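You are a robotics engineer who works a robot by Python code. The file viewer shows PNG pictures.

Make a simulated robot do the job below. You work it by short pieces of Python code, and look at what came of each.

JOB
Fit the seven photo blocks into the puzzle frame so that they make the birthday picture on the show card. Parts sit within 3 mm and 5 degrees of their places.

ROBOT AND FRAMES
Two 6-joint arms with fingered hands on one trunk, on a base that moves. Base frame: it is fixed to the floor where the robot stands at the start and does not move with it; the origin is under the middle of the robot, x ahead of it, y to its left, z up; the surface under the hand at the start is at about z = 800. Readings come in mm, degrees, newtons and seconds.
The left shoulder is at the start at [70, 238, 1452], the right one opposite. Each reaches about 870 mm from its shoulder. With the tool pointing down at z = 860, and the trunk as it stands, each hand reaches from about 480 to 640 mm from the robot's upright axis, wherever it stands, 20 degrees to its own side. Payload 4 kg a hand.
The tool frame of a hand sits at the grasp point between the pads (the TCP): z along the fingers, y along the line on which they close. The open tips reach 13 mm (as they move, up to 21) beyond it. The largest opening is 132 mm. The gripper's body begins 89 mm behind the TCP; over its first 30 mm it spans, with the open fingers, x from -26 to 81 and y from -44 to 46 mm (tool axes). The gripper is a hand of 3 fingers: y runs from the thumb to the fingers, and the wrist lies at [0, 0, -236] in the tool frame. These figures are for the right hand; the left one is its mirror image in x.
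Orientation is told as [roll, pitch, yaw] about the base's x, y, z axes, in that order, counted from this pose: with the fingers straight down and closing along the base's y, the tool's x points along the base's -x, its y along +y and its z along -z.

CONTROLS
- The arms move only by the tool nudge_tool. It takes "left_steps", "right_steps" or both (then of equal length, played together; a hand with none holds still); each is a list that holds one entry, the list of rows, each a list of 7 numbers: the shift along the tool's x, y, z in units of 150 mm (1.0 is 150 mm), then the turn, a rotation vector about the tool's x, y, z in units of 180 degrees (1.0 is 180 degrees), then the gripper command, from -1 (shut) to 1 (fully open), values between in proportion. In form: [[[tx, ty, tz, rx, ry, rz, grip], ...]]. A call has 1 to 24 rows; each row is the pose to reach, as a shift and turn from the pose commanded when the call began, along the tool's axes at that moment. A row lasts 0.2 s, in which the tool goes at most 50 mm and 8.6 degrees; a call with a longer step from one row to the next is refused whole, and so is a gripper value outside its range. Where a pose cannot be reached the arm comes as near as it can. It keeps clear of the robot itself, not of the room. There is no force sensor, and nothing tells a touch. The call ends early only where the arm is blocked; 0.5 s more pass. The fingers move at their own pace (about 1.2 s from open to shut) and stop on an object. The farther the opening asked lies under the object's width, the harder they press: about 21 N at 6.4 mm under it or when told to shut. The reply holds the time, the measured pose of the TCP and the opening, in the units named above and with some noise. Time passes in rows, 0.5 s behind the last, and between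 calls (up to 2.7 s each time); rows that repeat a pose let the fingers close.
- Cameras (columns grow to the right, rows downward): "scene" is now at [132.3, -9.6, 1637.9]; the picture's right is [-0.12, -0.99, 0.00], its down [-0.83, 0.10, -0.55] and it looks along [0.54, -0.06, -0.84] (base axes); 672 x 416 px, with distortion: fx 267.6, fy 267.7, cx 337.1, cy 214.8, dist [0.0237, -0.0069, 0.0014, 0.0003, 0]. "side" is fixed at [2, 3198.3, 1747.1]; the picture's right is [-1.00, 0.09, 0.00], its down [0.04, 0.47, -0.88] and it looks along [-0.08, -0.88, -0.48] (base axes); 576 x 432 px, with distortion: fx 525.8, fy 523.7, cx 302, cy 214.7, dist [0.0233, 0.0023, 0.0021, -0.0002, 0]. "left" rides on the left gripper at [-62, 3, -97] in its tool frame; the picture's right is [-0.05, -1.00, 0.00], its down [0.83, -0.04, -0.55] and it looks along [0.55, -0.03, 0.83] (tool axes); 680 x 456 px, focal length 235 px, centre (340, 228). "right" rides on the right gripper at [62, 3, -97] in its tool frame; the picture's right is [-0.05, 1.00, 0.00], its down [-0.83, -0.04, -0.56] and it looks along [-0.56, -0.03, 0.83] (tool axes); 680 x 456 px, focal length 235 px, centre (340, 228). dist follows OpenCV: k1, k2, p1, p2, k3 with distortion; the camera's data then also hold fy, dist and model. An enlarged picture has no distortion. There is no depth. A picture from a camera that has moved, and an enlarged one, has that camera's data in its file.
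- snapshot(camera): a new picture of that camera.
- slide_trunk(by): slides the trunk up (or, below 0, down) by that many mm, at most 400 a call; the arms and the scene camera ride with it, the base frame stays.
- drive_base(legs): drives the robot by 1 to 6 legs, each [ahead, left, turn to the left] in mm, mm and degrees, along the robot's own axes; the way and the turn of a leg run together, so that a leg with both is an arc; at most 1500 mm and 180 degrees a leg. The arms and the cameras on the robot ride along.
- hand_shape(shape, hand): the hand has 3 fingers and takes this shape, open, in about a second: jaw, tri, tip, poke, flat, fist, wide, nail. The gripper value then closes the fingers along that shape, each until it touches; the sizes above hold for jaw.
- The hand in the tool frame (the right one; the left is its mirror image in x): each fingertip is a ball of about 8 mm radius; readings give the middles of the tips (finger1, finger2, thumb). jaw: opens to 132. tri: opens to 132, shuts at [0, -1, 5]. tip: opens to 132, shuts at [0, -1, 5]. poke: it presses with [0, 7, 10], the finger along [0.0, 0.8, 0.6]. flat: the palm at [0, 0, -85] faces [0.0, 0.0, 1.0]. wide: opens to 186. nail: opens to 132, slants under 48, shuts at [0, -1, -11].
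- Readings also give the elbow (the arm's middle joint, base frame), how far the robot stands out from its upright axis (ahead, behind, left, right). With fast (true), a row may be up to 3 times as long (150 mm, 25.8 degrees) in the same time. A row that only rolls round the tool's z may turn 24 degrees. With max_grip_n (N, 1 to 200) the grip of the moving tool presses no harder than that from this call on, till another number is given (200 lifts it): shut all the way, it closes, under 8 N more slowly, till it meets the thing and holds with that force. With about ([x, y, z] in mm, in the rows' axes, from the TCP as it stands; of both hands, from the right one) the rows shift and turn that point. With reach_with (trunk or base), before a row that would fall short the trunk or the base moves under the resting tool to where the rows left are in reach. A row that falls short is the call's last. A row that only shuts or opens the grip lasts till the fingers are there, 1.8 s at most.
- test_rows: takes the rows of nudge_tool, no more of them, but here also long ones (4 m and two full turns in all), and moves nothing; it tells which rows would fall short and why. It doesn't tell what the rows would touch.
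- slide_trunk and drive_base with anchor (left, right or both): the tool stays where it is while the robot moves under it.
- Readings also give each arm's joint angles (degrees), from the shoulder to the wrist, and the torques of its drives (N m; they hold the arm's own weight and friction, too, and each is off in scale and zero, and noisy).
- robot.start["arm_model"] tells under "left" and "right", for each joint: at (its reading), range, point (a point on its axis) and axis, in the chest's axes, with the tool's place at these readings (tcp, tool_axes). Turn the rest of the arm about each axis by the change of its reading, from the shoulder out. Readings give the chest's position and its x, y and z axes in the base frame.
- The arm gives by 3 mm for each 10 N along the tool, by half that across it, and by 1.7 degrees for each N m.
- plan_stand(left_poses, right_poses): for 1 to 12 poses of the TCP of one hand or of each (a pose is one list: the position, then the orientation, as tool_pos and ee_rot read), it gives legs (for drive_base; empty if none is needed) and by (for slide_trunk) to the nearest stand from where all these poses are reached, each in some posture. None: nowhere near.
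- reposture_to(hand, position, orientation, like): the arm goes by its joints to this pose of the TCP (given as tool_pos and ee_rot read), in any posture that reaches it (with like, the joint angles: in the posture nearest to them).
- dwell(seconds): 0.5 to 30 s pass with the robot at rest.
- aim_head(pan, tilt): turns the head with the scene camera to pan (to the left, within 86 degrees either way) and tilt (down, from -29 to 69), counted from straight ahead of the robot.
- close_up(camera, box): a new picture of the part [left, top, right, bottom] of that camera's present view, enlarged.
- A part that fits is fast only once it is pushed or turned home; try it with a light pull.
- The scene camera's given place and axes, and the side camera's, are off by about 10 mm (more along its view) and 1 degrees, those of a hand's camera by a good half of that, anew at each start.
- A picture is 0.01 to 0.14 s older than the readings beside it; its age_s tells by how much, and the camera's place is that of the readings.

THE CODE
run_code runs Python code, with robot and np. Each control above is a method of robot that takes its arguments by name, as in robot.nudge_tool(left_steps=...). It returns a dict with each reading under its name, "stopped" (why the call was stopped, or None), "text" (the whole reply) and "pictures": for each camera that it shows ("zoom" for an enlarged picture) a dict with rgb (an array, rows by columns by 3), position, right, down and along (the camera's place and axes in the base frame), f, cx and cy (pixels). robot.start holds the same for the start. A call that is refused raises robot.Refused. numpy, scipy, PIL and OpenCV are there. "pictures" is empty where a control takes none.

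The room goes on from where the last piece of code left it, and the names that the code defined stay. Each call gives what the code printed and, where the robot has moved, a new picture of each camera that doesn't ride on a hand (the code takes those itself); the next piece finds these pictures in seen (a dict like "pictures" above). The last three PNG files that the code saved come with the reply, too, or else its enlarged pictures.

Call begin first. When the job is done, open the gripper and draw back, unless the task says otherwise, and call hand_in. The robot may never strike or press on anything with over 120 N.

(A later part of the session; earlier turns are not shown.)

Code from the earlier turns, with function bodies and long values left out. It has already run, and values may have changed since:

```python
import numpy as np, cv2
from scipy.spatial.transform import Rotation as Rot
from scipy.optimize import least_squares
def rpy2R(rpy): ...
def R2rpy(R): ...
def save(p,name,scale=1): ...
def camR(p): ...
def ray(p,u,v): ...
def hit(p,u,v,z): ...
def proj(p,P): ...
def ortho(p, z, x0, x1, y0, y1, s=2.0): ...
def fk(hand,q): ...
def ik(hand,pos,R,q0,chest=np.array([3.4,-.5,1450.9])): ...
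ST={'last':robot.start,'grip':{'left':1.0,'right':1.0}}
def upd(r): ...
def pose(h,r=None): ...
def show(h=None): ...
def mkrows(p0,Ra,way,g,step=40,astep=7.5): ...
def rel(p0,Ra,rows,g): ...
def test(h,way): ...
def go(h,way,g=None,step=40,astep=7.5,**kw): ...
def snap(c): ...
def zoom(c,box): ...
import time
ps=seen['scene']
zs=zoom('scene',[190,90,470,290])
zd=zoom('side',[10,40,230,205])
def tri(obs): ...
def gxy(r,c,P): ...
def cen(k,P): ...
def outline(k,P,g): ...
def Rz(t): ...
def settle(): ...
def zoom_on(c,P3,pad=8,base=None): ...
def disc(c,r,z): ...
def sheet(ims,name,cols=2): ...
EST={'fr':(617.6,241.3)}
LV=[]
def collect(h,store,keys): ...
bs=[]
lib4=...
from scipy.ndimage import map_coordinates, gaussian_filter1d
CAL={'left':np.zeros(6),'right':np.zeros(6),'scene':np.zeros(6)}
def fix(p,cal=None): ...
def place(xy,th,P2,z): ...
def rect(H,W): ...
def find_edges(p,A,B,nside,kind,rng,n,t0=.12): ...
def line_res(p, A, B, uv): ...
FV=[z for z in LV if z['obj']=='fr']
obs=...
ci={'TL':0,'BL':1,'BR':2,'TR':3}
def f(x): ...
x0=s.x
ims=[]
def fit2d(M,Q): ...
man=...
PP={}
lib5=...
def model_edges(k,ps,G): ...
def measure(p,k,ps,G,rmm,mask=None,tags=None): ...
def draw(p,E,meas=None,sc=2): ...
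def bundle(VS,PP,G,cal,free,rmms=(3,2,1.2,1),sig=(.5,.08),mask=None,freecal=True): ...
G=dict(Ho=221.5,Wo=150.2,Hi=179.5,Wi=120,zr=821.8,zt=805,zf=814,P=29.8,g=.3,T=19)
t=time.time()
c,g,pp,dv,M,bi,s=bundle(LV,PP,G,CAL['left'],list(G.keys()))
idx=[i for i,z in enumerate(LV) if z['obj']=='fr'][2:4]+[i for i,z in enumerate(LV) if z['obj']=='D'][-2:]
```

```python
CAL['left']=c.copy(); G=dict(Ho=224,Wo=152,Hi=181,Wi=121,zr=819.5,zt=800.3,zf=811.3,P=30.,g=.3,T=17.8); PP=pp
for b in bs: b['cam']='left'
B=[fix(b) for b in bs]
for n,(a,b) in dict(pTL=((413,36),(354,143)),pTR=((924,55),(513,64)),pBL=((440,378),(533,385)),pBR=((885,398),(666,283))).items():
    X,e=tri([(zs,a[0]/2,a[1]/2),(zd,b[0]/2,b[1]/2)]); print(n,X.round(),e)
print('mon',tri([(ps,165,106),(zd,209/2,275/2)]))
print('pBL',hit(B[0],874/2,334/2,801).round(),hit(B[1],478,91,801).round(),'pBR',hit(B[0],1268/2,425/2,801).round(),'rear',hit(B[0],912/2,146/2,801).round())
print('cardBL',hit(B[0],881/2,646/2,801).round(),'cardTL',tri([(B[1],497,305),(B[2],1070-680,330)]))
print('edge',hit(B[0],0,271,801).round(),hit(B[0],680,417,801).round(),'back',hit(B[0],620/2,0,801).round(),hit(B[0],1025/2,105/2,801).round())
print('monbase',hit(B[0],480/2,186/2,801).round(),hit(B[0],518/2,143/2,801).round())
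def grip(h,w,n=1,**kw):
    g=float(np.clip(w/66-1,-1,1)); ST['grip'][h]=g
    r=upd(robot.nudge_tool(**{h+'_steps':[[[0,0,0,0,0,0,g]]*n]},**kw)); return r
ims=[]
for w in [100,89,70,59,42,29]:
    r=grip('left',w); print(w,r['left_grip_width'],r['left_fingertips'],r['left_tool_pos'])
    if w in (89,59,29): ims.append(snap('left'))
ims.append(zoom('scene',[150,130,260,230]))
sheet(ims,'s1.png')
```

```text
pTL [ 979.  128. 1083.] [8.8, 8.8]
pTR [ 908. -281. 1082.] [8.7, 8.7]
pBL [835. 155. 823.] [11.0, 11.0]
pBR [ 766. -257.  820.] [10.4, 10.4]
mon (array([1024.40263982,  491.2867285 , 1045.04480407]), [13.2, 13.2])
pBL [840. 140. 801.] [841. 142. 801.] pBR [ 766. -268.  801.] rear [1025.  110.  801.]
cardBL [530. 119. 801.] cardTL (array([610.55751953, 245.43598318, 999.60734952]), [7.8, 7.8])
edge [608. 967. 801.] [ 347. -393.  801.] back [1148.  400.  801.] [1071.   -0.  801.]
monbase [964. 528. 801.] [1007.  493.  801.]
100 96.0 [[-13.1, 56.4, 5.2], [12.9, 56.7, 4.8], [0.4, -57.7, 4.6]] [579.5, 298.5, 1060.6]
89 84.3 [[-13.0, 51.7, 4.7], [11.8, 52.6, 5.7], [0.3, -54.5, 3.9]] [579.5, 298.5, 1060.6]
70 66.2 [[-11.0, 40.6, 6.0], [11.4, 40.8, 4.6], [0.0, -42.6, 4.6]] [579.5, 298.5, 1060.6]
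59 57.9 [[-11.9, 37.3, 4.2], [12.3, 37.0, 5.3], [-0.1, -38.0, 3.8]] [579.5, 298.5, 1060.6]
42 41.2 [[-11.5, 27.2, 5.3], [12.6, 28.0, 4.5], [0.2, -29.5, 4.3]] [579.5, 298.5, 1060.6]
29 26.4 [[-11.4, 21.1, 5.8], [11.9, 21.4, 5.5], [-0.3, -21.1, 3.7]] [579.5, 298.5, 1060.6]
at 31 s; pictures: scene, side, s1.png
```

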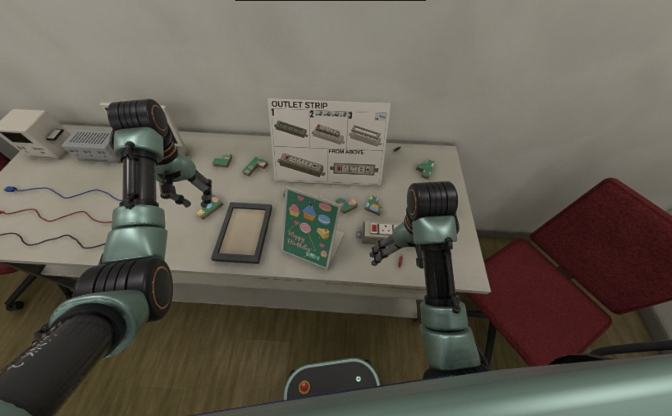

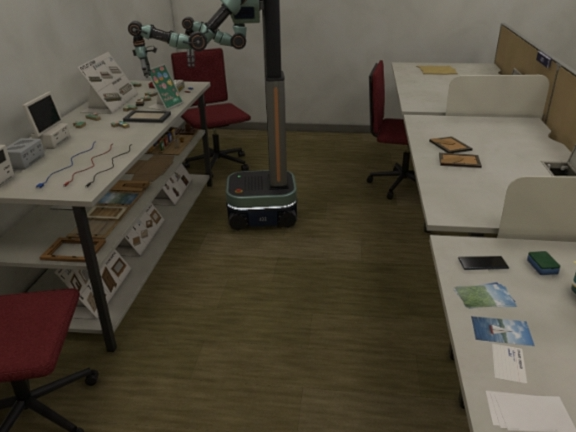

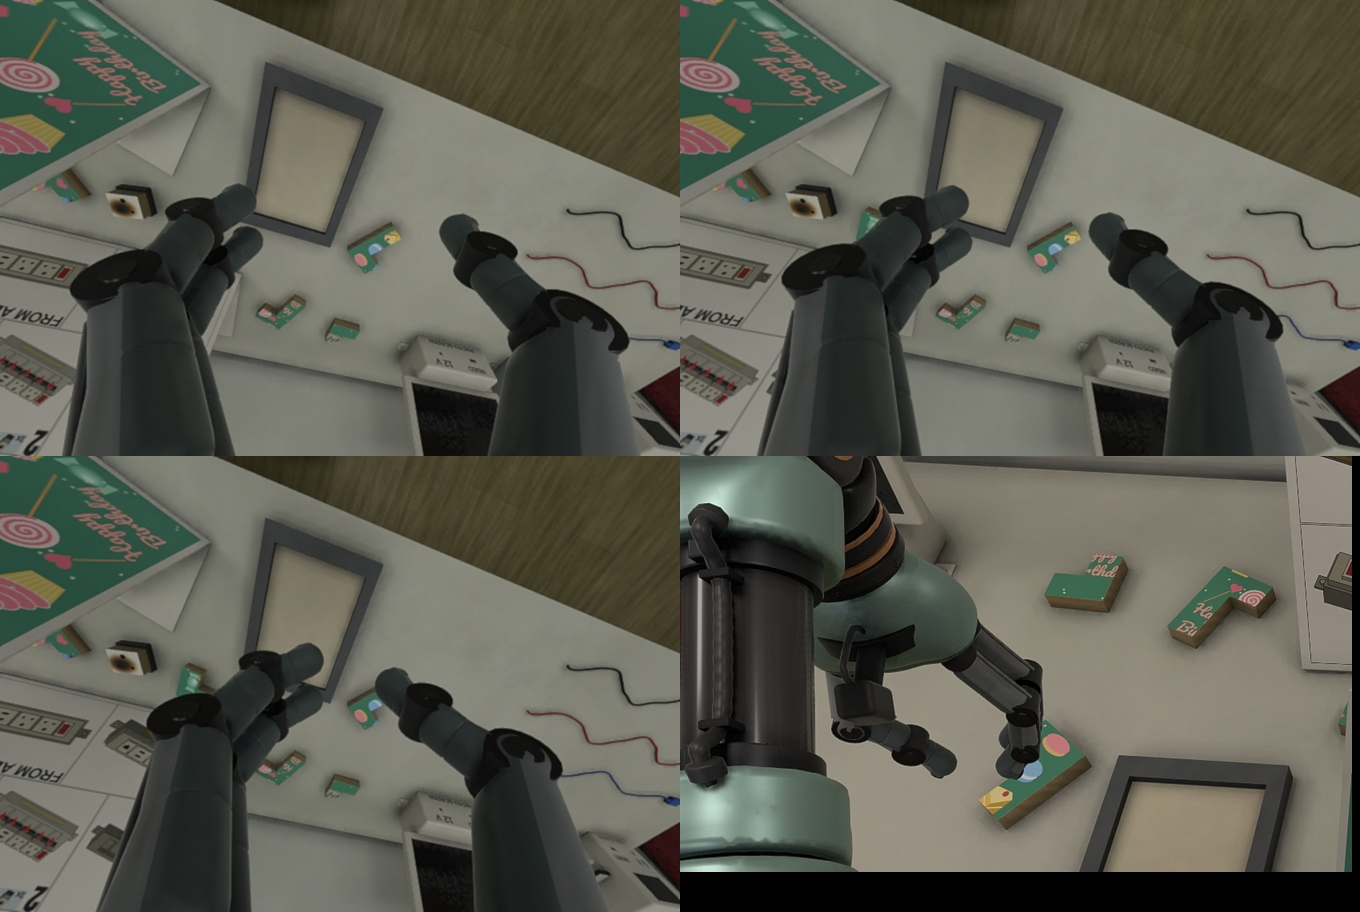

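```python
lib6=r'''
TH=-10.9
def tb(d,s): return np.array([422,0.])+Rz(TH)[:2,:2]@np.array([d,s])
def bt(xy): return Rz(TH)[:2,:2].T@(np.array(xy[:2])-np.array([422,0.]))
def quad(a,b,c,d,n=14):
    a,b,c,d=map(np.array,(a,b,c,d)); u=np.linspace(0,1,n)
    return np.array([(a*(1-i)+b*i)*(1-j)+(d*(1-i)+c*i)*j for i in u for j in u])
OBS={'card':quad((530,119,801),(450,-32,801),(540,-78,1040),(620,72,1040)),
     'poster':np.r_[quad((840,141,801),(766,-268,801),(908,-293,1080),(985,116,1080),22),quad((840,141,801),(1025,110,801),(985,116,1080),(985,116,1080),8),quad((766,-268,801),(951,-300,801),(908,-293,1080),(908,-293,1080),8)],
     'mon':quad((960,520,801),(1080,480,801),(1060,480,1045),(1000,490,1045)),
     'strip':quad((500,-130,860),(450,-400,860),(540,-420,860),(590,-150,860),8),
     'wall':quad((1190,600,800),(940,-700,800),(940,-700,1400),(1190,600,1400),20)}
def segd(P,a,b):
    t=np.clip((P-a)@(b-a)/((b-a)@(b-a)),0,1); return np.linalg.norm(P-a-t[:,None]*(b-a),axis=1).min()
def arm_eval(h,base,cz,pos,R,q0=None):
    Rb=Rz(base[2]); o=np.array([base[0],base[1],0]); ch=np.array([3.4,0,cz])
    best=None
    for qi in ([q0] if q0 is not None else [[20,20,0,80,20,-90,j] for j in (-120,0,120)]):
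        q,e=ik(h,Rb.T@(np.array(pos)-o),Rb.T@R,qi,ch)
        if best is None or e<best[1]-1e-3: best=(q,e)
    q,e=best
    return q,e,clear(h,base,cz,q)
def clear(h,base,cz,q):
    Rb=Rz(base[2]); o=np.array([base[0],base[1],0]); ch=np.array([3.4,0,cz])
    t,Rt,pts=fk(h,q); W=lambda p:Rb@(p+ch)+o; sg=-1 if h=='left' else 1
    T=lambda v:W(t+Rt@np.array(v))
    caps=[(W(pts[1]),W(pts[3]),65),(W(pts[3]),W(pts[4]),62),(W(pts[4]),W(pts[5]),55),(W(pts[5]),T([0,0,-110]),50),(T([sg*65,0,-130]),T([sg*65,0,-100]),24),(T([0,60,-40]),T([0,-60,-40]),30)]
    out={k:min(segd(P,a,b)-r for a,b,r in caps) for k,P in OBS.items()}
    out['table']=min(W(pts[3])[2],W(pts[4])[2])-65-801
    k=min(out,key=out.get); return k,round(out[k])
'''
open('lib6.py','w').write(lib6); exec(lib6)
phi=-10.9
pickL={'C':((743,375),-138.5),'D':((918,232),-35),'F':((958,355),-194),'G':((752,78),69-270)}
pickR={'A':((700,-125),None),'B':((680,-225),None),'E':((850,-460),None)}
for th in (35,50):
  for s_,cz in ((400,1250),(500,1250),(500,1350)):
    base=np.r_[tb(-300,s_),TH-th]; print('theta',th,'s',s_,'cz',cz)
    for k,(xy,yw) in pickL.items():
        for z in (820,):
            q,e,cl=arm_eval('left',base,cz,[*xy,z],rpy2R([0,0,yw])); print('  ',k,z,q.round(),round(e,1),cl)
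    for yw in (0,-90,-180,-270):
        for z in (830,930):
            q,e,cl=arm_eval('left',base,cz,[623,249,z],rpy2R([0,0,yw+phi])); print('   fr',yw,z,q.round(),round(e,1),cl)
```

```text
theta 35 s 400 cz 1250
   C 820 [   6.   23.    0.  108.   25. -113.    5.] 0.0 ('table', 94)
   D 820 [ 55.  12.   0.  32.   7. -88.  91.] 0.0 ('poster', 19)
   F 820 [ 44.  25.   0.  47.  18. -94. -75.] 0.0 ('mon', 64)
   G 820 [ 52. -10.   0.  39.  -6. -91. -57.] 0.0 ('poster', 55)
   fr 0 830 [   7.  -19.    0.  110.  -21. -115.  118.] 3.1 ('card', 70)
   fr 0 930 [   7.  -23.    0.  123.  -26. -115.  111.] 54.8 ('card', 80)
   fr -90 830 [   7.  -19.    0.  110.  -21. -115.   28.] 3.1 ('card', 72)
   fr -90 930 [   7.  -23.    0.  123.  -26. -115.   21.] 54.8 ('card', 94)
   fr -180 830 [   7.  -19.    0.  110.  -21. -115.  -62.] 3.1 ('card', 70)
   fr -180 930 [   7.  -23.    0.  123.  -26. -115.  -69.] 54.8 ('card', 80)
   fr -270 830 [   7.  -19.    0.  110.  -21. -115. -152.] 3.1 ('table', 87)
   fr -270 930 [   7.  -23.    0.  123.  -26. -115. -159.] 54.8 ('table', 95)
theta 35 s 500 cz 1250
   C 820 [  16.    3.    0.   99.    3. -115.   -2.] 0.0 ('table', 85)
   D 820 [ 67.   4.   0.  11.   1. -73.  97.] 21.8 ('poster', 29)
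   F 820 [ 57.  15.   0.  27.   8. -86. -71.] 0.0 ('mon', 64)
   G 820 [ 66. -15.   0.  11.  -6. -71. -50.] 34.7 ('card', 66)
   fr 0 830 [  20.  -23.    0.   89.  -20. -111.  126.] 15.1 ('card', 80)
   fr 0 930 [  22.  -23.    0.  100.  -17. -115.  124.] 55.8 ('card', 85)
   fr -90 830 [  20.  -23.    0.   89.  -20. -111.   36.] 15.1 ('card', 82)
   fr -90 930 [  22.  -23.    0.  100.  -17. -115.   34.] 55.8 ('card', 97)
   fr -180 830 [  20.  -23.    0.   89.  -20. -111.  -54.] 15.1 ('card', 80)
   fr -180 930 [  22.  -23.    0.  100.  -17. -115.  -56.] 55.8 ('card', 85)
   fr -270 830 [  20.  -23.    0.   89.  -20. -111. -144.] 15.1 ('table', 118)
   fr -270 930 [  22.  -23.    0.  100.  -17. -115. -146.] 55.8 ('table', 123)
theta 35 s 500 cz 1350
   C 820 [ 13.   2.   0.  85.   2. -97.  -3.] 0.0 ('table', 162)
   D 820 [ 58.   3.   0.  11.   2. -60.  97.] 47.7 ('poster', 46)
   F 820 [ 57.  13.   0.  11.   8. -64. -72.] 21.4 ('mon', 60)
   G 820 [ 57. -15.   0.  11.  -8. -58. -50.] 60.6 ('card', 72)
   fr 0 830 [ 16. -22.   0.  77. -21. -94. 130.] 0.0 ('card', 71)
   fr 0 930 [  20.  -23.    0.   89.  -20. -111.  126.] 15.1 ('card', 80)
   fr -90 830 [ 16. -22.   0.  77. -21. -94.  40.] 0.0 ('card', 73)
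   fr -90 930 [  20.  -23.    0.   89.  -20. -111.   36.] 15.1 ('card', 89)
   fr -180 830 [ 16. -22.   0.  77. -21. -94. -50.] 0.0 ('card', 71)
   fr -180 930 [  20.  -23.    0.   89.  -20. -111.  -54.] 15.1 ('card', 80)
   fr -270 830 [  16.  -22.    0.   77.  -21.  -94. -140.] 0.0 ('card', 112)
   fr -270 930 [  20.  -23.    0.   89.  -20. -111. -144.] 15.1 ('card', 129)
theta 50 s 400 cz 1250
   C 820 [-34.  84.   0. 118.  68. -63.  44.] 0.0 ('poster', 176)
   D 820 [ 32.  34.   0.  61.  28. -97. 100.] 0.0 ('poster', 19)
   F 820 [ 18.  51.   0.  65.  48. -91. -62.] 0.0 ('mon', 64)
   G 820 [  35.    8.    0.   68.    6. -104.  -53.] 0.0 ('poster', 55)
   fr 0 830 [  -4.   14.    0.  123.   16. -115.  149.] 12.9 ('table', 72)
   fr 0 930 [   1.   38.    0.  134.   51. -115.  172.] 36.9 ('card', 98)
   fr -90 830 [  -4.   14.    0.  123.   16. -115.   59.] 12.9 ('table', 72)
   fr -90 930 [   1.   39.    0.  134.   52. -115.   83.] 36.7 ('card', 118)
   fr -180 830 [  -4.   14.    0.  123.   16. -115.  -31.] 12.9 ('table', 72)
   fr -180 930 [   1.   39.    0.  134.   52. -115.   -7.] 36.7 ('card', 100)
   fr -270 830 [  -4.   14.    0.  123.   16. -115. -121.] 12.9 ('table', 72)
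   fr -270 930 [   1.   39.    0.  134.   52. -115.  -97.] 36.7 ('table', 135)
theta 50 s 500 cz 1250
   C 820 [  -0.   35.    0.  111.   36. -107.   25.] 0.0 ('table', 120)
   D 820 [ 49.  22.   0.  40.  14. -91.  99.] 0.0 ('poster', 19)
   F 820 [ 32.  37.   0.  58.  31. -96. -62.] 0.0 ('mon', 64)
   G 820 [ 57.  -0.   0.  31.  -0. -87. -50.] 0.0 ('poster', 55)
   fr 0 830 [  10.   -8.    0.  107.   -9. -115.  137.] 9.4 ('card', 70)
   fr 0 930 [  10.  -23.    0.  121.  -34. -115.  123.] 52.5 ('card', 70)
   fr -90 830 [  10.   -8.    0.  107.   -9. -115.   47.] 9.4 ('card', 73)
   fr -90 930 [  10.  -23.    0.  121.  -34. -115.   33.] 52.5 ('card', 89)
   fr -180 830 [  10.   -8.    0.  107.   -9. -115.  -43.] 9.4 ('card', 70)
   fr -180 930 [  10.  -23.    0.  121.  -34. -115.  -57.] 52.5 ('card', 70)
   fr -270 830 [  10.   -8.    0.  107.   -9. -115. -133.] 9.4 ('table', 77)
   fr -270 930 [  10.  -23.    0.  121.  -34. -115. -147.] 52.5 ('table', 99)
theta 50 s 500 cz 1350
   C 820 [ -3.  25.   0.  97.  25. -94.  16.] 0.0 ('table', 175)
   D 820 [ 55.  19.   0.  11.  12. -66.  95.] 11.8 ('poster', 24)
   F 820 [ 38.  31.   0.  34.  25. -77. -69.] 0.0 ('mon', 64)
   G 820 [ 58.  -0.   0.  11.  -0. -65. -50.] 19.5 ('poster', 65)
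   fr 0 830 [   7.   -6.    0.   93.   -6. -101.  140.] 0.0 ('card', 71)
   fr 0 930 [  10.   -8.    0.  107.   -9. -115.  137.] 9.4 ('card', 74)
   fr -90 830 [   7.   -6.    0.   93.   -6. -101.   50.] 0.0 ('card', 73)
   fr -90 930 [  10.   -8.    0.  107.   -9. -115.   47.] 9.4 ('card', 86)
   fr -180 830 [   7.   -6.    0.   93.   -6. -101.  -40.] 0.0 ('card', 71)
   fr -180 930 [  10.   -8.    0.  107.   -9. -115.  -43.] 9.4 ('card', 74)
   fr -270 830 [   7.   -6.    0.   93.   -6. -101. -130.] 0.0 ('card', 112)
   fr -270 930 [  10.   -8.    0.  107.   -9. -115. -133.] 9.4 ('card', 125)
at 31 s; pictures: none, as the robot has not moved
```

```python
def margin(q): return min(q[5]+115,q[1]+23,(q[3]-11)/2,144-q[3],172-abs(q[6]),q[0]+66,(75-q[1])/2)
def search(poses,ths=(40,),ss=range(-400,700,50),ds=(-305,),czs=(1250,1300,1350,1400,1450,1490),top=4):
    out=[]
    for th in ths:
      for d in ds:
        for s_ in ss:
          base=np.r_[tb(d,s_),TH-th]
          for cz in czs:
            sh=Rz(base[2])@np.array([70,238,cz])+np.r_[base[:2],0]
            if max(np.linalg.norm(np.array(p)+[0,0,236]-sh) for p,R in poses)>640: continue
            m=99;c=999;qs=[]
            for p,R in poses:
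                yw=(R2rpy(R)[2]-base[2]+85+180)%360-180
                q,e,cl=arm_eval('left',base,cz,p,R,[20,20,0,80,20,-90,np.clip(yw,-160,160)])
                if e>.5: m=-1;break
                m=min(m,margin(q)); c=min(c,cl[1]); qs.append(q.round())
            if m>0: out.append((min(m,c/3),th,d,s_,cz,round(m),c,qs))
    out.sort(key=lambda o:-o[0])
    for o in out[:top]: print(o[1:7],o[7][0],o[7][-1])
    return out
t=time.time()
print('frame'); search([([*(np.array([623,249])+Rz(phi)[:2,:2]@np.array(o)),z],rpy2R([0,0,phi-120])) for o,z in (((60,-45),825),((60,45),825),((-75,45),825),((-75,-30),825),((0,0),910))],ths=(25,40),ss=range(200,700,50),ds=(-305,-380),top=8)
for k,xy in (('A',(700,-125)),('B',(680,-225)),('E',(850,-460))):
    print(k); search([([*xy,z],rpy2R([0,0,-130])) for z in (820,900)],ss=range(-350,200,50))
print(time.time()-t)
save(ortho(zs,818,600,950,-560,-40,2),'s1.png')
```

```text
frame
(25, -305, 200, 1450, 17, 46) [  8.   2.   0.  74.   2. -82.  -6.] [ -7.   6.   0. 105.   6. -98.  -3.]
(25, -305, 200, 1490, 18, 46) [ 10.   2.   0.  63.   2. -73.  -6.] [ -7.   5.   0.  98.   5. -91.  -4.]
(25, -380, 200, 1450, 18, 46) [ 23.   5.   0.  53.   5. -76.  -8.] [  5.  10.   0.  91.  10. -97.  -5.]
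(25, -380, 250, 1450, 17, 46) [ 28.   0.   0.  45.   0. -73.  -5.] [  9.   2.   0.  88.   2. -97.  -5.]
(40, -305, 200, 1400, 17, 46) [ -8.  23.   0.  96.  22. -87.  12.] [-25.  41.   0. 122.  37. -90.  31.]
(40, -305, 200, 1450, 21, 46) [ -7.  19.   0.  86.  19. -80.   9.] [-24.  32.   0. 114.  29. -87.  23.]
(40, -305, 200, 1490, 24, 46) [ -4.  17.   0.  76.  17. -73.   6.] [-23.  27.   0. 107.  25. -82.  18.]
(40, -305, 250, 1450, 21, 46) [ -1.  12.   0.  82.  12. -81.   8.] [-17.  20.   0. 112.  19. -94.  17.]
A
(40, -305, -300, 1490, 13, 31) [ -3.  38.   0.  54.  45. -59. -14.] [-15.  50.   0.  76.  54. -66.  -1.]
(40, -305, -250, 1490, 16, 31) [ -0.  33.   0.  56.  38. -62.  -9.] [-10.  44.   0.  78.  46. -71.   2.]
(40, -305, 0, 1490, 13, 31) [ 27.   9.   0.  36.   9. -64.   3.] [ 18.  11.   0.  64.  11. -83.   6.]
(40, -305, -350, 1490, 10, 31) [ -5.  41.   0.  49.  52. -56. -21.] [-20.  55.   0.  72.  62. -60.  -6.]
B
(40, -305, -350, 1450, 13, 21) [ -6.  38.   0.  69.  41. -68.  -3.] [-14.  50.   0.  86.  51. -74.   8.]
(40, -305, -350, 1490, 16, 21) [ -0.  33.   0.  57.  38. -63.  -9.] [-10.  43.   0.  78.  45. -72.   2.]
(40, -305, -300, 1450, 17, 21) [ -1.  32.   0.  69.  34. -72.  -1.] [ -7.  42.   0.  86.  42. -81.   9.]
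(40, -305, -300, 1490, 19, 21) [  4.  29.   0.  57.  32. -65.  -6.] [ -4.  37.   0.  79.  38. -77.   4.]
E
58.5431113243103
at 31 s; pictures: s1.png
```

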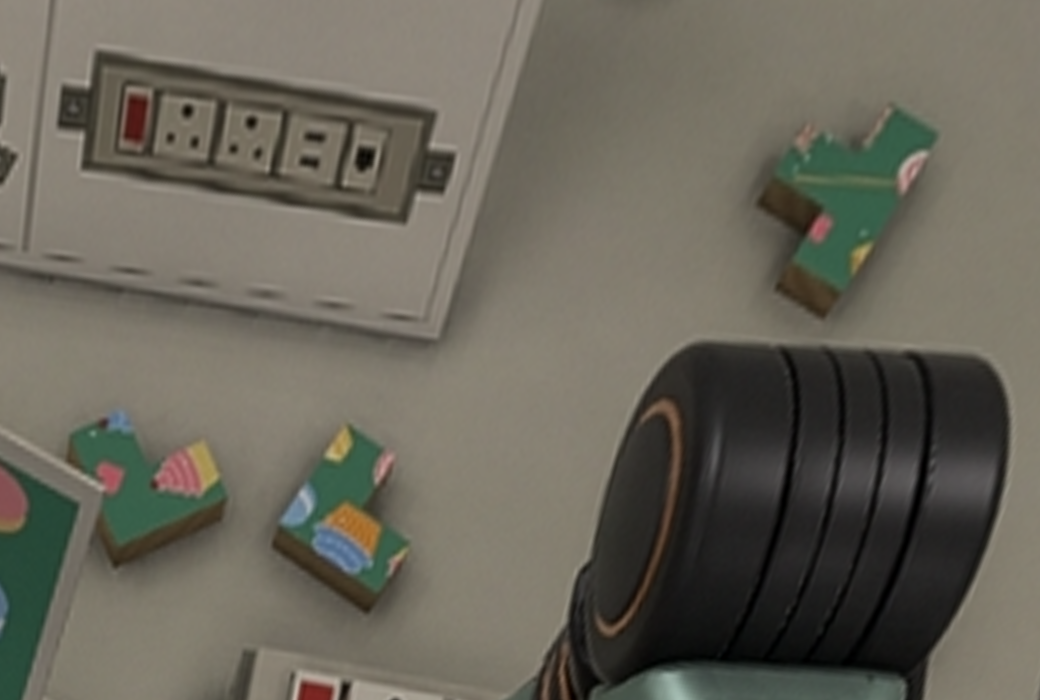

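```python
lib7=r'''
def basep(): return np.array(ST['last']['robot x, y, heading'],float)
def chestz(): return ST['last']['chest position'][2]
def trunk(z):
    by=z-chestz(); lo,hi=ST['last']['trunk travel left (down, up)']; by=float(np.clip(by,lo+1,hi-1))
    if abs(by)>3: upd(robot.slide_trunk(by=by))
def drive(xy,heading):
    b=basep(); legs=[]
    if abs(heading-b[2])>.7: upd(robot.drive_base(legs=[[0,0,float(heading-b[2])]])); b=basep()
    v=Rz(b[2])[:2,:2].T@(np.array(xy)-b[:2])
    if np.linalg.norm(v)>5: upd(robot.drive_base(legs=[[float(v[0]),float(v[1]),0]]))
    print('base',basep(),'d,s',bt(basep()).round())
def check(h,way,verbose=False,step=25,astep=10):
    p0,Ra=pose(h); q=ST['last'][h+'_joint angles']; b=basep(); cz=chestz(); worst=('',999); m=99; emax=0
    for p,R in mkrows(p0,Ra,way,0,step,astep):
        q,e,cl=arm_eval(h,b,cz,p,R,q); emax=max(emax,e); m=min(m,margin(q))
        if cl[1]<worst[1]: worst=cl
        if verbose: print(p.round(),q.round(),round(e,1),cl)
    print('check: err',round(emax,1),'margin',round(m,1),'clear',worst,'q_end',q.round())
    return emax<1 and worst[1]>8
def sgo(h,way,**kw):
    if not check(h,way): raise RuntimeError('path check failed')
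    if not go(h,way,**kw): raise RuntimeError('move fell short')
def yawR(y): return rpy2R([0,0,y])
def yawway(p0,p1,y0,y1):
    n=max(1,int(np.ceil(abs(y1-y0)/60))); p0=np.array(p0,float); p1=np.array(p1,float)
    return [(p0+(p1-p0)*i/n,yawR(y0+(y1-y0)*i/n)) for i in range(1,n+1)]
def curyaw(h='left'):
    # unwrapped yaw, from the last wrist joint
    y=ST['last'][h+'_ee_rot'][2]; g=ST['last'][h+'_joint angles'][6]-85+basep()[2]
    return y+360*np.round((g-y)/360)
'''
open('lib7.py','w').write(lib7); exec(lib7)
trunk(1490); show()
grip('left',132)
sgo('left',[([470,270,1135],yawR(-170))]); show()
drive(tb(-380,-200),-51); show()
```

```text
left [580.9, 298.8, 1098.1] [0.1, -5.5, -174.7] w 28.2 q [38.8, 7.9, 0.0, 69.9, 6.9, -114.1, -87.4]
right [394.5, -215.3, 1042.5] [0.0, 0.0, 0.0] w 131.8 q [-1.4, -6.0, 0.0, 117.0, -6.7, -115.2, -93.0]
t 31.9 base [-0.7, -1.2, 0.1] chest [3.6, 0.4, 1489.4]
check: err 40.5 margin 0.0 clear ('card', 168) q_end [  12.   17.    0.  114.   24. -115.  -70.]
Traceback (most recent call last):
  File "code18", line 37, in <module>
    sgo('left',[([470,270,1135],yawR(-170))]); show()
    ~~~^^^^^^^^^^^^^^^^^^^^^^^^^^^^^^^^^^^^^^
RuntimeError: path check failed
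at 33 s; pictures: scene, side
```

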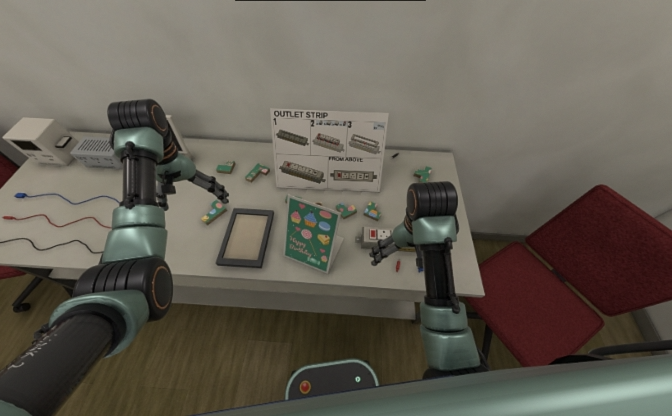

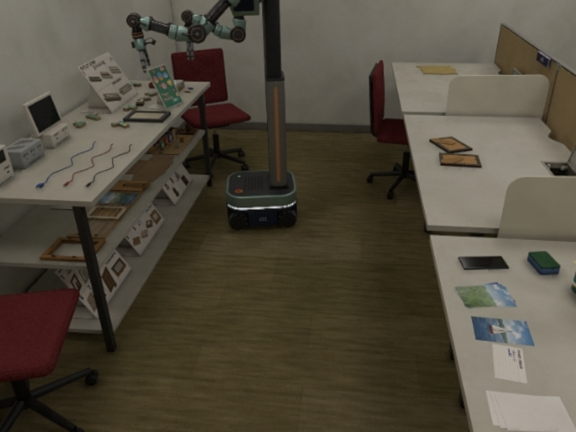

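```python
ch=np.array([3.4,0,1489.])
for x in (250,350,450,500,550,600):
    row=[]
    for y in (200,300,400,500,600):
        best=0;q=[20,20,0,80,20,-90,0]
        for z in range(900,1260,20):
            q,e=ik('left',np.array([x,y,z]),yawR(-90),q,ch)
            if e<.5 and margin(q)>2: best=z
        row.append(best)
    print(x,row)
```

```text
250 [1020, 1060, 980, 940, 920]
350 [1020, 1040, 1100, 1020, 1020]
450 [1040, 1040, 1100, 1200, 1240]
500 [1040, 1060, 1100, 1160, 1200]
550 [1080, 1080, 1100, 1160, 1240]
600 [1120, 1120, 1140, 1200, 0]
at 33 s; pictures: none, as the robot has not moved
```

```python
lib8=r'''
def carry_pose(yaw,loc=(470,330,1140),tilt=25):
    b=basep(); Rb=Rz(b[2]); p=Rb@np.array(loc,float)+np.r_[b[:2],0]
    return p, Rot.from_rotvec(-np.radians(tilt)*Rb[:,1]).as_matrix()@yawR(yaw)
'''
open('lib8.py','w').write(lib8); exec(lib8)
sgo('left',[carry_pose(-190)]); show()
drive(tb(-380,-200),-51); show()
upd(robot.aim_head(pan=35,tilt=55))
```

```text
check: err 0.0 margin 0.5 clear ('card', 182) q_end [ -1.  35.   0. 126.  31. -94. -80.]
left [467.0, 330.7, 1140.2] [-5.0, 24.7, 168.6] w 129.7 q [-2.0, 35.9, 0.0, 127.1, 31.4, -94.2, -79.7]
right [391.8, -215.1, 1042.4] [-0.1, -0.1, 0.0] w 131.8 q [-1.2, -6.0, 0.0, 116.8, -6.7, -115.3, -93.0]
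t 35.4 base [-0.7, -1.2, 0.1] chest [1.6, 0.4, 1489.8]
base [   7.5 -127.2  -51.2] d,s [-383. -203.]
left [561.1, -287.0, 1140.0] [-5.0, 24.4, 117.4] w 129.7 q [-2.0, 36.0, 0.0, 127.2, 31.4, -94.2, -79.5]
right [88.9, -569.4, 1041.5] [-0.1, 0.0, -51.3] w 131.8 q [-1.2, -6.0, 0.0, 116.9, -6.6, -115.3, -93.0]
t 40.1 base [7.5, -127.2, -51.2] chest [12.9, -130.0, 1490.3]
at 42 s; pictures: scene, side
```

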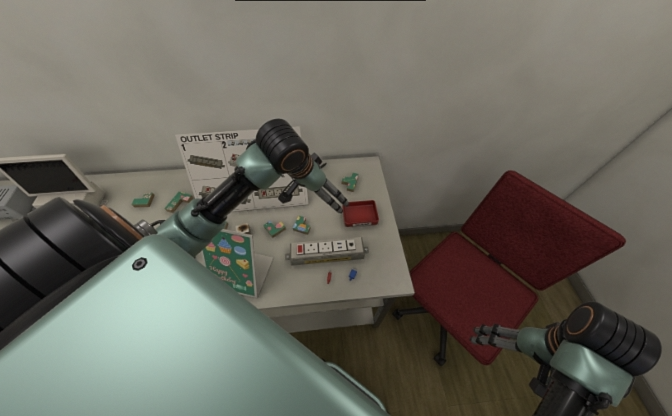

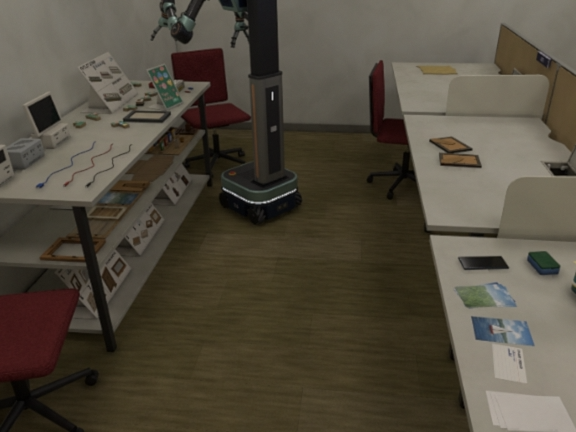

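```python
drive(tb(-315,-240),-51.2)
sgo('left',[([650,-200,1080],yawR(-190))]); show('left'); settle()
b=snap('left'); save(b,'l.png',2)
z=zoom('side',[170,120,330,240]); save(z,'z.png')
```

```text
base [  71.8 -172.7  -51.3] d,s [-311. -236.]
check: err 0.0 margin 9.0 clear ('card', 128) q_end [ -8.  57.   0. 111.  56. -94. -31.]
left [646.7, -197.6, 1080.8] [0.1, 0.2, 170.0] w 129.7 q [-10.8, 60.1, 0.0, 112.8, 58.2, -90.6, -29.1]
t 46.0 base [71.5, -172.4, -51.3] chest [73.8, -177.3, 1489.2]
at 47 s; pictures: scene, side, l.png, z.png
```

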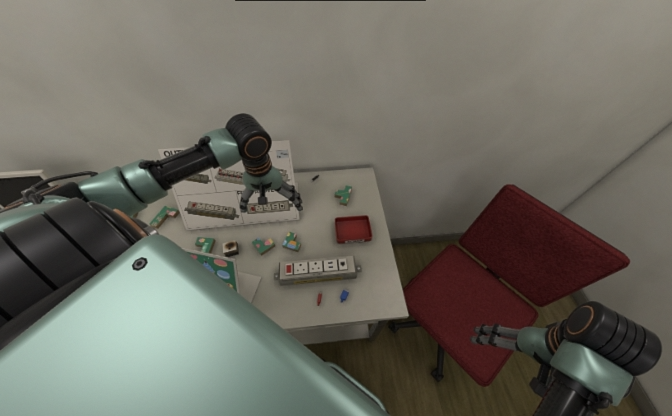

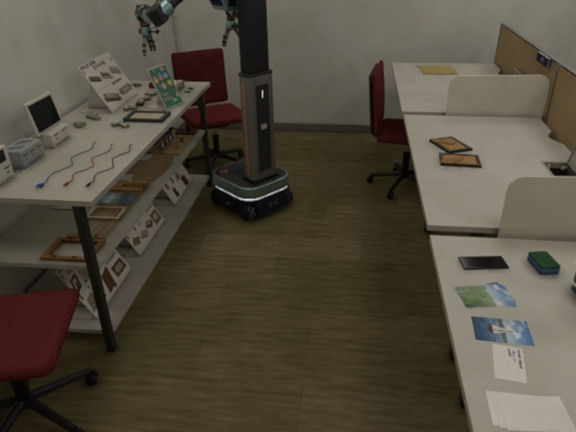

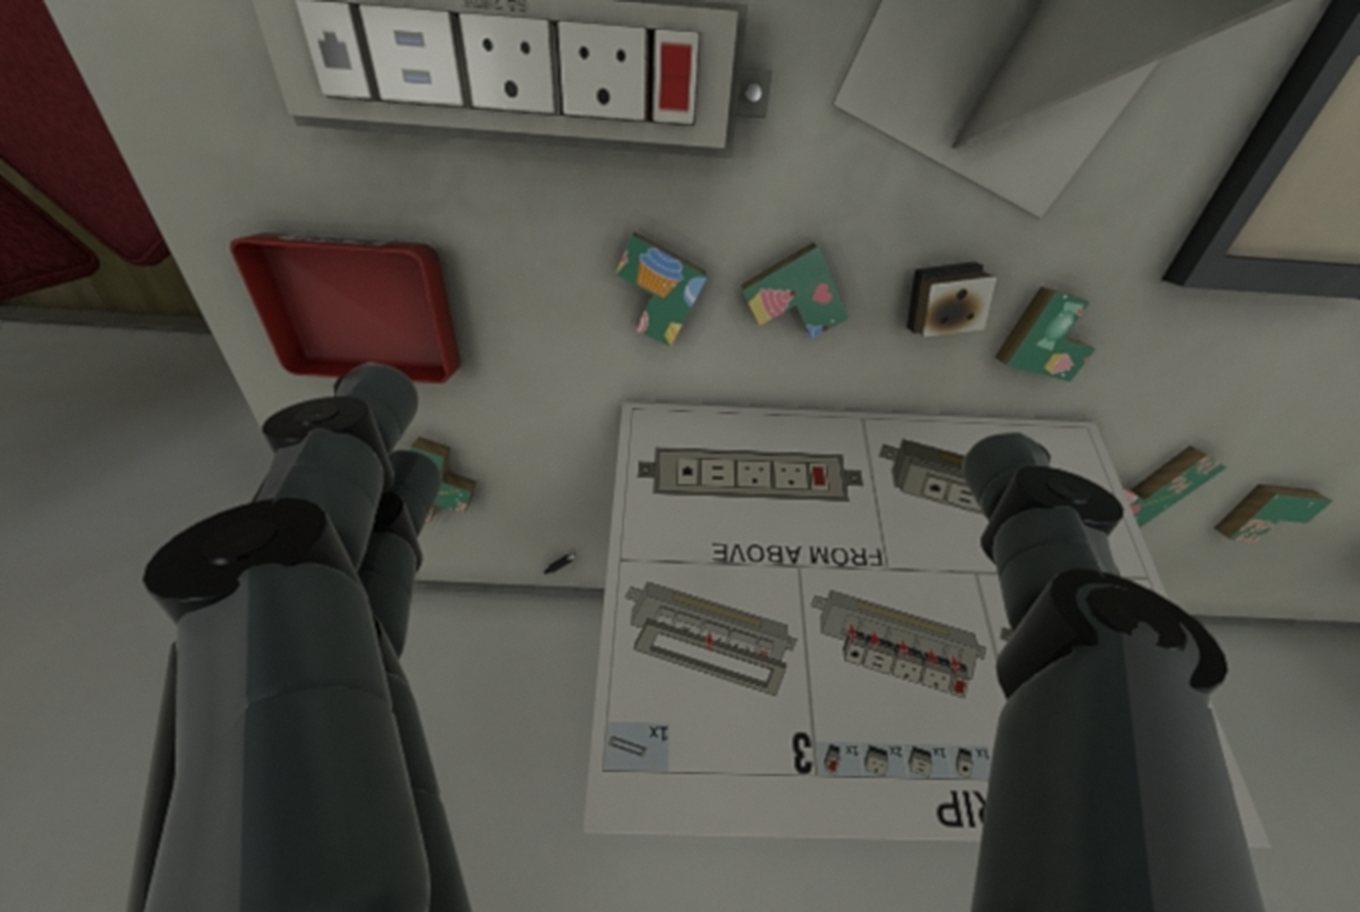

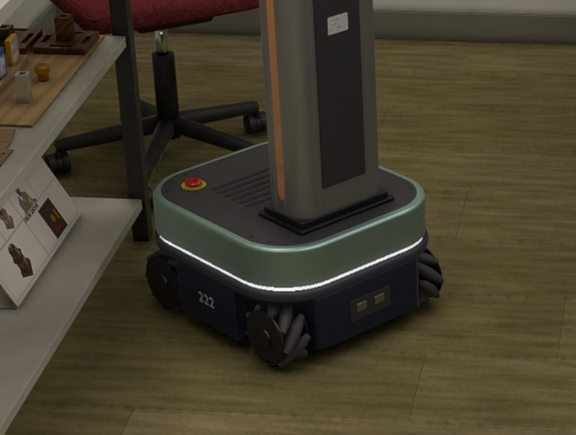

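```python
lib9=r'''
MOUNT={}
def hsnap(h='left'):
    p=snap(h); p['cam']=h; return p
def tool_of(p):
    # TCP pose that belongs to a (not corrected) hand picture
    R=camR(p); u,_,vt=np.linalg.svd(R); R=u@vt
    mt,mR=MOUNT[p['cam']]; Rt=R@mR.T
    return np.array(p['position'])-Rt@mt, Rt
def cam_in(p,t,R):
    q=dict(p); q['position']=R.T@(np.array(p['position'])-t); q['right'],q['down'],q['along']=(R.T@camR(p)).T; return q
def Gof(k): return dict(G,zr=0,zt=G['zt']-G['zr'],zf=G['zf']-G['zr']) if k=='fr' else dict(G,zt=-G['T'])
def hand_caps(p,w):
    t,R=tool_of(p); y=w/2+8; caps=[]
    for x,sg in ((-12,1),(12,1),(0,-1)):
        if w>110: ch=[((x,sg*y,5),10),((x,sg*(y-3),-18),14),((x,sg*(y-10),-45),17),((x,sg*25,-105),18)]
        else:
            k1=y+17-(w-29)*.1; k2=y+34-(w-29)*.42
            ch=[((x,sg*y,5),9.5),((x,sg*k1,-11),13.5),((x,sg*k2,-36),18),((x,sg*20,-100),18)]
        for (a,ra),(b,rb) in zip(ch[:-1],ch[1:]):
            for u in np.linspace(0,1,8): caps.append(np.r_[t+R@(np.array(a)*(1-u)+np.array(b)*u),ra*(1-u)+rb*u])
    return np.array(caps)
def seg_hits_piece(o,X,k,t,R,grow=1.2):
    a=R.T@(o-t); b=R.T@(X-t); poly=outline(k,G['P'],-grow).astype(np.float32)
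    for z in np.linspace(0.3,-G['T'],14):
        u=(z-a[2])/(b[2]-a[2])
        if 0<u<1 and cv2.pointPolygonTest(poly,tuple(float(v) for v in (a+u*(b-a))[:2]),False)>0: return True
    return False
def fit_obj(pics,k,t0,Ra,sig=(20,20,1,.15,.15,20),rmms=(4,2.5,1.5,.8,.6),w=None,occ=(),tags=None,verbose=True):
    g=Gof(k); E=model_edges(k,(0,0,0),g); EA=np.array([e[0] for e in E]); EB=np.array([e[1] for e in E])
    P=[fix(p) for p in pics]
    for p in P: p['f32']=np.asarray(p['rgb']).astype(np.float32)
    SP=[hand_caps(p,w) if (w is not None and p['cam']=='left') else None for p in pics]
    x=np.zeros(6); un=lambda x:(t0+x[:3],Rot.from_rotvec(np.radians(x[3:])).as_matrix()@Ra)
    for rmm in rmms:
        t,R=un(x); M=[]
        for p,sp in zip(P,SP):
            o=np.array(p['position'])
            def mask(pp,uv,Xo):
                X=t+R@Xo
                if sp is not None:
                    d=X-o; L=np.linalg.norm(d); d=d/L; u=np.clip((sp[:,:3]-o)@d,0,L-1)
                    if np.any(np.linalg.norm(sp[:,:3]-o-u[:,None]*d,axis=1)<sp[:,3]): return True
                if k!='fr' and Xo[2]<-1:
                    if seg_hits_piece(o,X+(o-X)*3/np.linalg.norm(o-X),k,t,R,-.6): return True
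                return any(seg_hits_piece(o,X,*oc) for oc in occ)
            M.append(measure(cam_in(p,t,R),k,(0,0,0),g,rmm,mask,tags))
        MM=[(np.concatenate([np.full(len(uv),j) for j,uv,_ in m]),np.concatenate([uv for j,uv,_ in m]),np.concatenate([np.full(len(uv),.4 if tg in('pb','ob') else 1.) for j,uv,tg in m])) if m else None for m in M]
        sc=max(.12,rmm/5)
        def raw(x):
            t,R=un(x); return [line_res(cam_in(p,t,R),EA[m[0]],EB[m[0]],m[1])*m[2] for p,m in zip(P,MM) if m is not None]
        def f(x):
            r=np.concatenate(raw(x)+[np.zeros(0)])/sc
            return np.r_[np.sign(r)*np.sqrt(np.log1p(r*r)),x/np.array(sig)]
        s=least_squares(f,x); x=s.x
    t,R=un(x); r=np.concatenate(raw(x)+[np.zeros(0)]); sd=np.sqrt(np.diag(np.linalg.inv(s.jac.T@s.jac)))
    e=Rot.from_matrix(R).as_euler('xyz',degrees=True)
    if verbose: print('fit',k,t.round(2),e.round(2),'n',len(r),'inl',int(np.sum(np.abs(r)<.25)),'med',round(float(np.median(np.abs(r))),3) if len(r) else None,'sd',sd.round(2))
    return dict(t=t,R=R,e=e,n=len(r),inl=int(np.sum(np.abs(r)<.25)),sd=sd,im=lambda sc=1:[draw(cam_in(p,t,R),E,m,sc) for p,m in zip(P,M)])
def piece_pts(k,t,R):
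    o=outline(k,G['P'],0); return np.r_[np.c_[o,np.zeros(len(o))],np.c_[o,np.full(len(o),-G['T'])]]@R.T+t
def zoom_fix(h,P3,pad=10,base=None):
    b=base or hsnap(h); z=zoom_on(h,P3,pad,fix(b))
    if z is not None: z['base']=b
    return z
'''
open('lib9.py','w').write(lib9); exec(lib9)
# nominal mount from pictures and readings
ms=[]
for z in LV:
    t,R=pose('left',z['rd']); ms.append(np.r_[R.T@(z['position']-t),Rot.from_matrix(R.T@camR(z)).as_rotvec()])
ms=np.array(ms); print(ms.mean(0),ms.std(0)); MOUNT['left']=(ms.mean(0)[:3],Rot.from_rotvec(ms.mean(0)[3:]).as_matrix())
b['cam']='left'; fb=fix(b); ZT=G['zt']+G['T']
OBJ={}
for k,m in dict(A={0:(818,246),1:(744,296),4:(814,337),5:(847,316)},B={0:(634,235),3:(637,331),4:(669,346),5:(707,277)}).items():
    ps_=fit2d(outline(k,30,.3)[list(m)],np.array([hit(fb,u/2,v/2,ZT)[:2] for u,v in m.values()])); print(k,ps_)
    t0=np.r_[ps_[:2],ZT]; z=zoom_fix('left',piece_pts(k,t0,Rz(ps_[2])),base=b)
    OBJ[k]=fit_obj([z],k,t0,Rz(ps_[2]),w=130)
k='G'; t0=np.r_[PP['G'][:2],ZT]; z=zoom_fix('left',piece_pts(k,t0,Rz(PP[k][2])),base=b); OBJ[k]=fit_obj([z],k,t0,Rz(PP[k][2]),w=130,rmms=(8,6,4,2.5,1.5,.8))
sheet(OBJ['A']['im']()+OBJ['B']['im']()+OBJ['G']['im'](),'s1.png')
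for n,(u,v,zz) in dict(mod1=(931,283,835),mod2=(921,335,835),strip=(725,148,845),strip2=(293,117,845),cardrear=(956,147,803),plate=(836,102,803),plate2=(1040,216,803),pBR=(622,403,803),tray=(458,375,835),tray2=(435,248,835)).items(): print(n,hit(fb,u/2,v/2,zz).round())
```

```text
[-61.94173728   3.1915042  -96.92328734  -0.45231673   0.47686944
  -1.57178659] [1.24116677e+00 1.25758740e+00 4.58884353e-01 1.31396141e-03
 1.29779314e-03 8.14257603e-04]
A [ 689.25071012 -120.65636365  116.52453336]
fit A [ 689.27 -120.57  817.67] [-1.0000e-02  0.0000e+00  1.1367e+02] n 48 inl 48 med 0.015 sd [0.1  0.08 0.34 0.14 0.13 0.08]
B [ 673.20080881 -220.71076989  144.6565737 ]
fit B [ 673.5  -221.12  817.2 ] [-1.0000e-02 -6.0000e-02  1.4532e+02] n 34 inl 34 med 0.022 sd [0.09 0.04 0.35 0.14 0.14 0.09]
fit G [751.63  76.13 817.41] [ 1.000e-02 -0.000e+00  6.907e+01] n 53 inl 53 med 0.014 sd [0.21 0.33 0.43 0.11 0.13 0.11]
mod1 [687. -35. 835.]
mod2 [724. -36. 835.]
strip [ 591. -170.  845.]
strip2 [ 545. -410.  845.]
cardrear [610. -18. 803.]
plate [576. -97. 803.]
plate2 [659.  48. 803.]
pBR [ 767. -271.  803.]
tray [ 711. -385.  835.]
tray2 [ 622. -364.  835.]
at 47 s; pictures: s1.png
```

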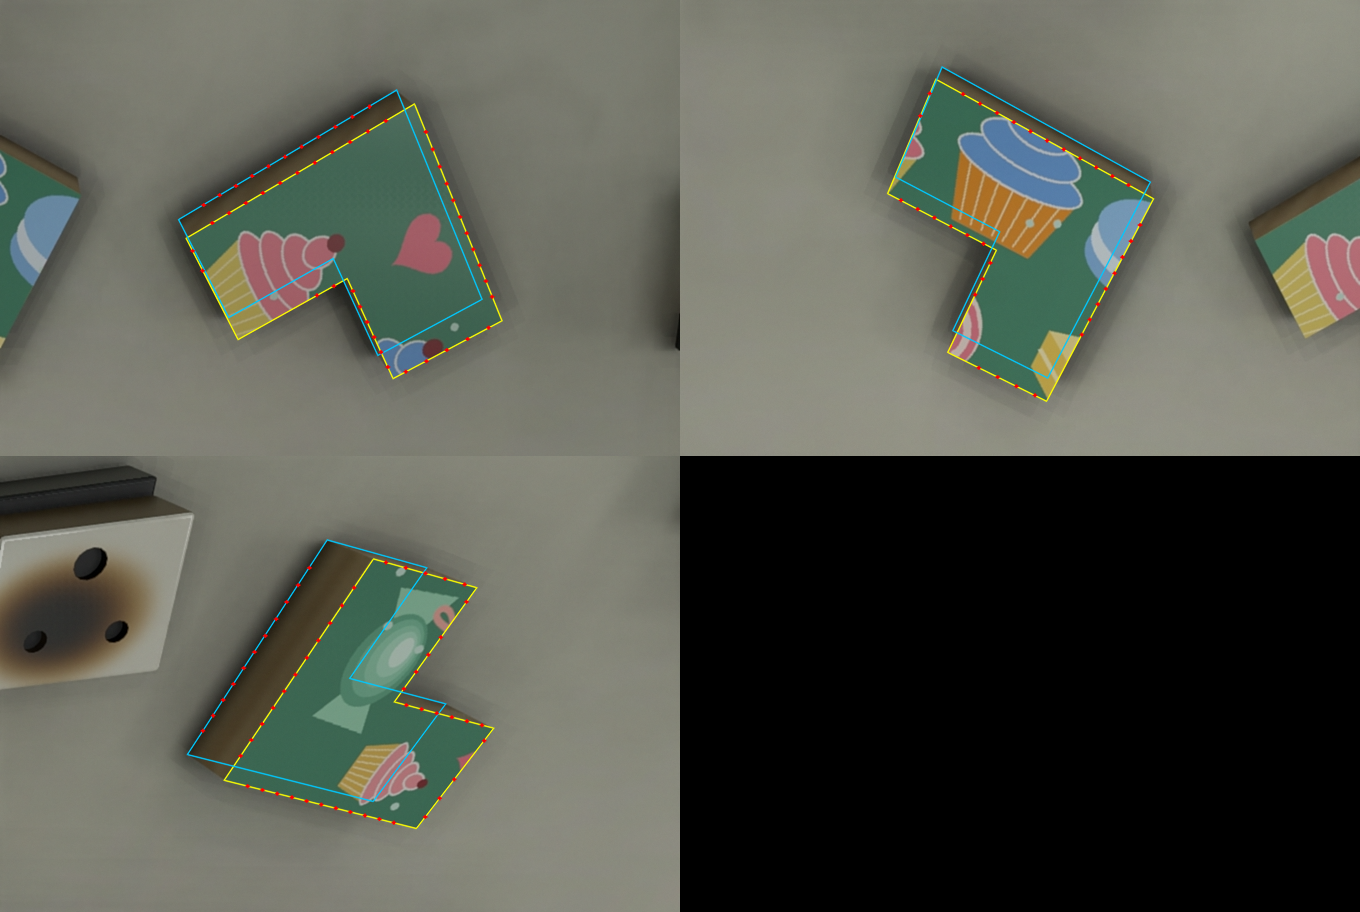

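```python
seenb=[];rows=[]
for z in LV:
    if any(z['base'] is s for s in seenb): continue
    seenb.append(z['base']); rows.append((z,z['rd']))
rows.append((b,ST['last']))
for z,rd in rows:
    t,R=pose('left',rd); m=R.T@(z['position']-t)
    print(rd['left_ee_rot'],m.round(2),'base-frame diff',(z['position']-t-R@np.array([-62,3.2,-97])).round(2),'rot',np.degrees(Rot.from_matrix(camR(z)@(R@MOUNT['left'][1]).T).as_rotvec()).round(2))
```

```text
[-0.1, -32.7, -0.1] [-60.94   5.03 -97.54] base-frame diff [-1.18  1.83 -0.12] rot [ 0.   -0.01 -0.04]
[-0.1, -33.1, -0.1] [-63.2    4.73 -97.52] base-frame diff [0.72 1.53 1.09] rot [-0.11  0.01  0.  ]
[-0.1, -0.3, 60.1] [-62.89   2.48 -96.88] base-frame diff [ 1.07  0.41 -0.12] rot [0.05 0.13 0.01]
[0.0, 0.1, 0.1] [-63.74   2.89 -96.51] base-frame diff [ 1.74 -0.31 -0.49] rot [ 0.14 -0.04 -0.02]
[-0.1, 0.1, -49.8] [-61.76   2.62 -96.91] base-frame diff [-0.6  -0.19 -0.09] rot [ 0.02  0.03 -0.13]
[0.4, -10.0, -110.3] [-62.03   2.47 -96.48] base-frame diff [-0.73  0.14 -0.51] rot [0.06 0.02 0.01]
[0.1, -5.4, -174.7] [-60.1    1.69 -96.47] base-frame diff [ 1.69  1.68 -0.71] rot [0.07 0.06 0.02]
[0.1, 0.3, 170.0] [-62.3    3.93 -95.52] base-frame diff [-0.42 -0.67 -1.48] rot [ 0.05  0.06 -0.06]
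at 47 s; pictures: none, as the robot has not moved
```

```python
MOUNT['left']=(np.array([-62,3.2,-97.]),MOUNT['left'][1])
lib10=r'''
# grasp: (row, col of the TCP, yaw relative to the picture's up, width)
GR={'A':(1.45,.5,0,29.4),'B':(2.45,2.5,-180,29.4),'C':(1.5,3.45,-90,89.4),'D':(3.75,.5,-180,29.4),'F':(5.45,1,-180,59.4),'G':(5.5,2.55,-270,29.4),'E':(4,2.5,-90,59.4)}
def grasp_pose(k,t,R,up=1.0):
    r,c,y,w=GR[k]; th=Rot.from_matrix(R).as_euler('xyz',degrees=True)[2]
    return t+Rz(th)@np.r_[gxy(r,c,30)-cen(k,30),up], yawR(th+y)
def nudge_to(cur,way,step=8,astep=3,h='left',hold=1,**kw):
    rows=mkrows(cur[0],cur[1],way,0,step,astep); rows+=rows[-1:]*hold
    assert len(rows)<=24
    r=upd(robot.nudge_tool(**{h+'_steps':[rel(cur[0],cur[1],rows,ST['grip'][h])]},**kw)); 
    return r
def perr(cur,tgt):
    return (tgt[0]-cur[0]).round(2),np.degrees(Rot.from_matrix(tgt[1]@cur[1].T).as_rotvec()).round(2)
def tips():
    return np.array(ST['last']['left_fingertips'],float)
def width(): 
    t=tips(); return (t[0,1]+t[1,1])/2-t[2,1]-16
def look_piece(k,sig=(20,20,3,.15,.15,20),rmms=(4,2.5,1.5,.8,.6),occ=()):
    b=hsnap(); o=OBJ[k]; z=zoom_fix('left',piece_pts(k,o['t'],o['R']),base=b)
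    th=o['e'][2]; OBJ[k]=fit_obj([z],k,o['t'],Rz(th),sig=sig,w=width(),rmms=rmms,occ=occ); OBJ[k]['z']=z
    return b,tool_of(b)
def draw_tips(p,im,sc=1):
    t,R=tool_of(p); f=fix(p)
    for v in tips():
        X=t+R@v; d=X-f['position']; L=np.linalg.norm(d); d/=L; a=np.cross(d,[0.3,.5,1]); a/=np.linalg.norm(a); bb=np.cross(d,a)
        uv=proj(f,np.array([X+8*(a*np.cos(u)+bb*np.sin(u)) for u in np.linspace(0,6.29,40)]))*sc
        cv2.polylines(im,[np.round(uv-.5).astype(np.int32)],True,(255,0,255),1,cv2.LINE_AA)
    return im
'''
open('lib10.py','w').write(lib10); exec(lib10)
k='A'; gp,gR=grasp_pose(k,OBJ[k]['t'],OBJ[k]['R']); yw=OBJ[k]['e'][2]+GR[k][2]-360; print(gp,yw,curyaw())
grip('left',GR[k][3]+20)
way=yawway(pose('left')[0],gp+[0,-15,190],curyaw(),yw)+[(gp+[0,0,110],gR),(gp+[0,0,45],gR)]
check('left',way+[(gp,gR)])
sgo('left',way,step=25); settle(); show('left')
b,cur=look_piece(k); print(perr(cur,grasp_pose(k,OBJ[k]['t'],OBJ[k]['R'])),tips())
sheet([draw_tips(b,b['rgb'].copy()),OBJ[k]['im']()[0]],'s1.png')
```

```text
[ 687.53606644 -141.53229113  818.67334096] -246.33203028639315 -190.0
check: err 0.0 margin 8.2 clear ('strip', 15) q_end [   1.   31.    0.   58.   35.  -64. -123.]
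check: err 0.0 margin 8.2 clear ('strip', 33) q_end [  -4.   35.    0.   71.   38.  -71. -117.]
left [687.9, -142.1, 862.2] [0.2, -0.2, 113.7] w 50.5 q [-4.3, 35.8, 0.0, 70.7, 38.3, -70.5, -117.0]
t 53.3 base [71.5, -172.4, -51.3] chest [73.7, -177.3, 1489.2]
fit A [ 689.27 -120.57  817.67] [  0.     0.   113.67] n 0 inl 0 med None sd [20.   20.    3.    0.15  0.15 20.  ]
(array([  0.31,   1.04, -44.36]), array([-0.15, -0.27,  0.04])) [[-12.   32.2   5. ]
 [ 12.6  31.5   4.6]
 [  0.4 -34.8   4.8]]
at 53 s; pictures: scene, side, s1.png
```

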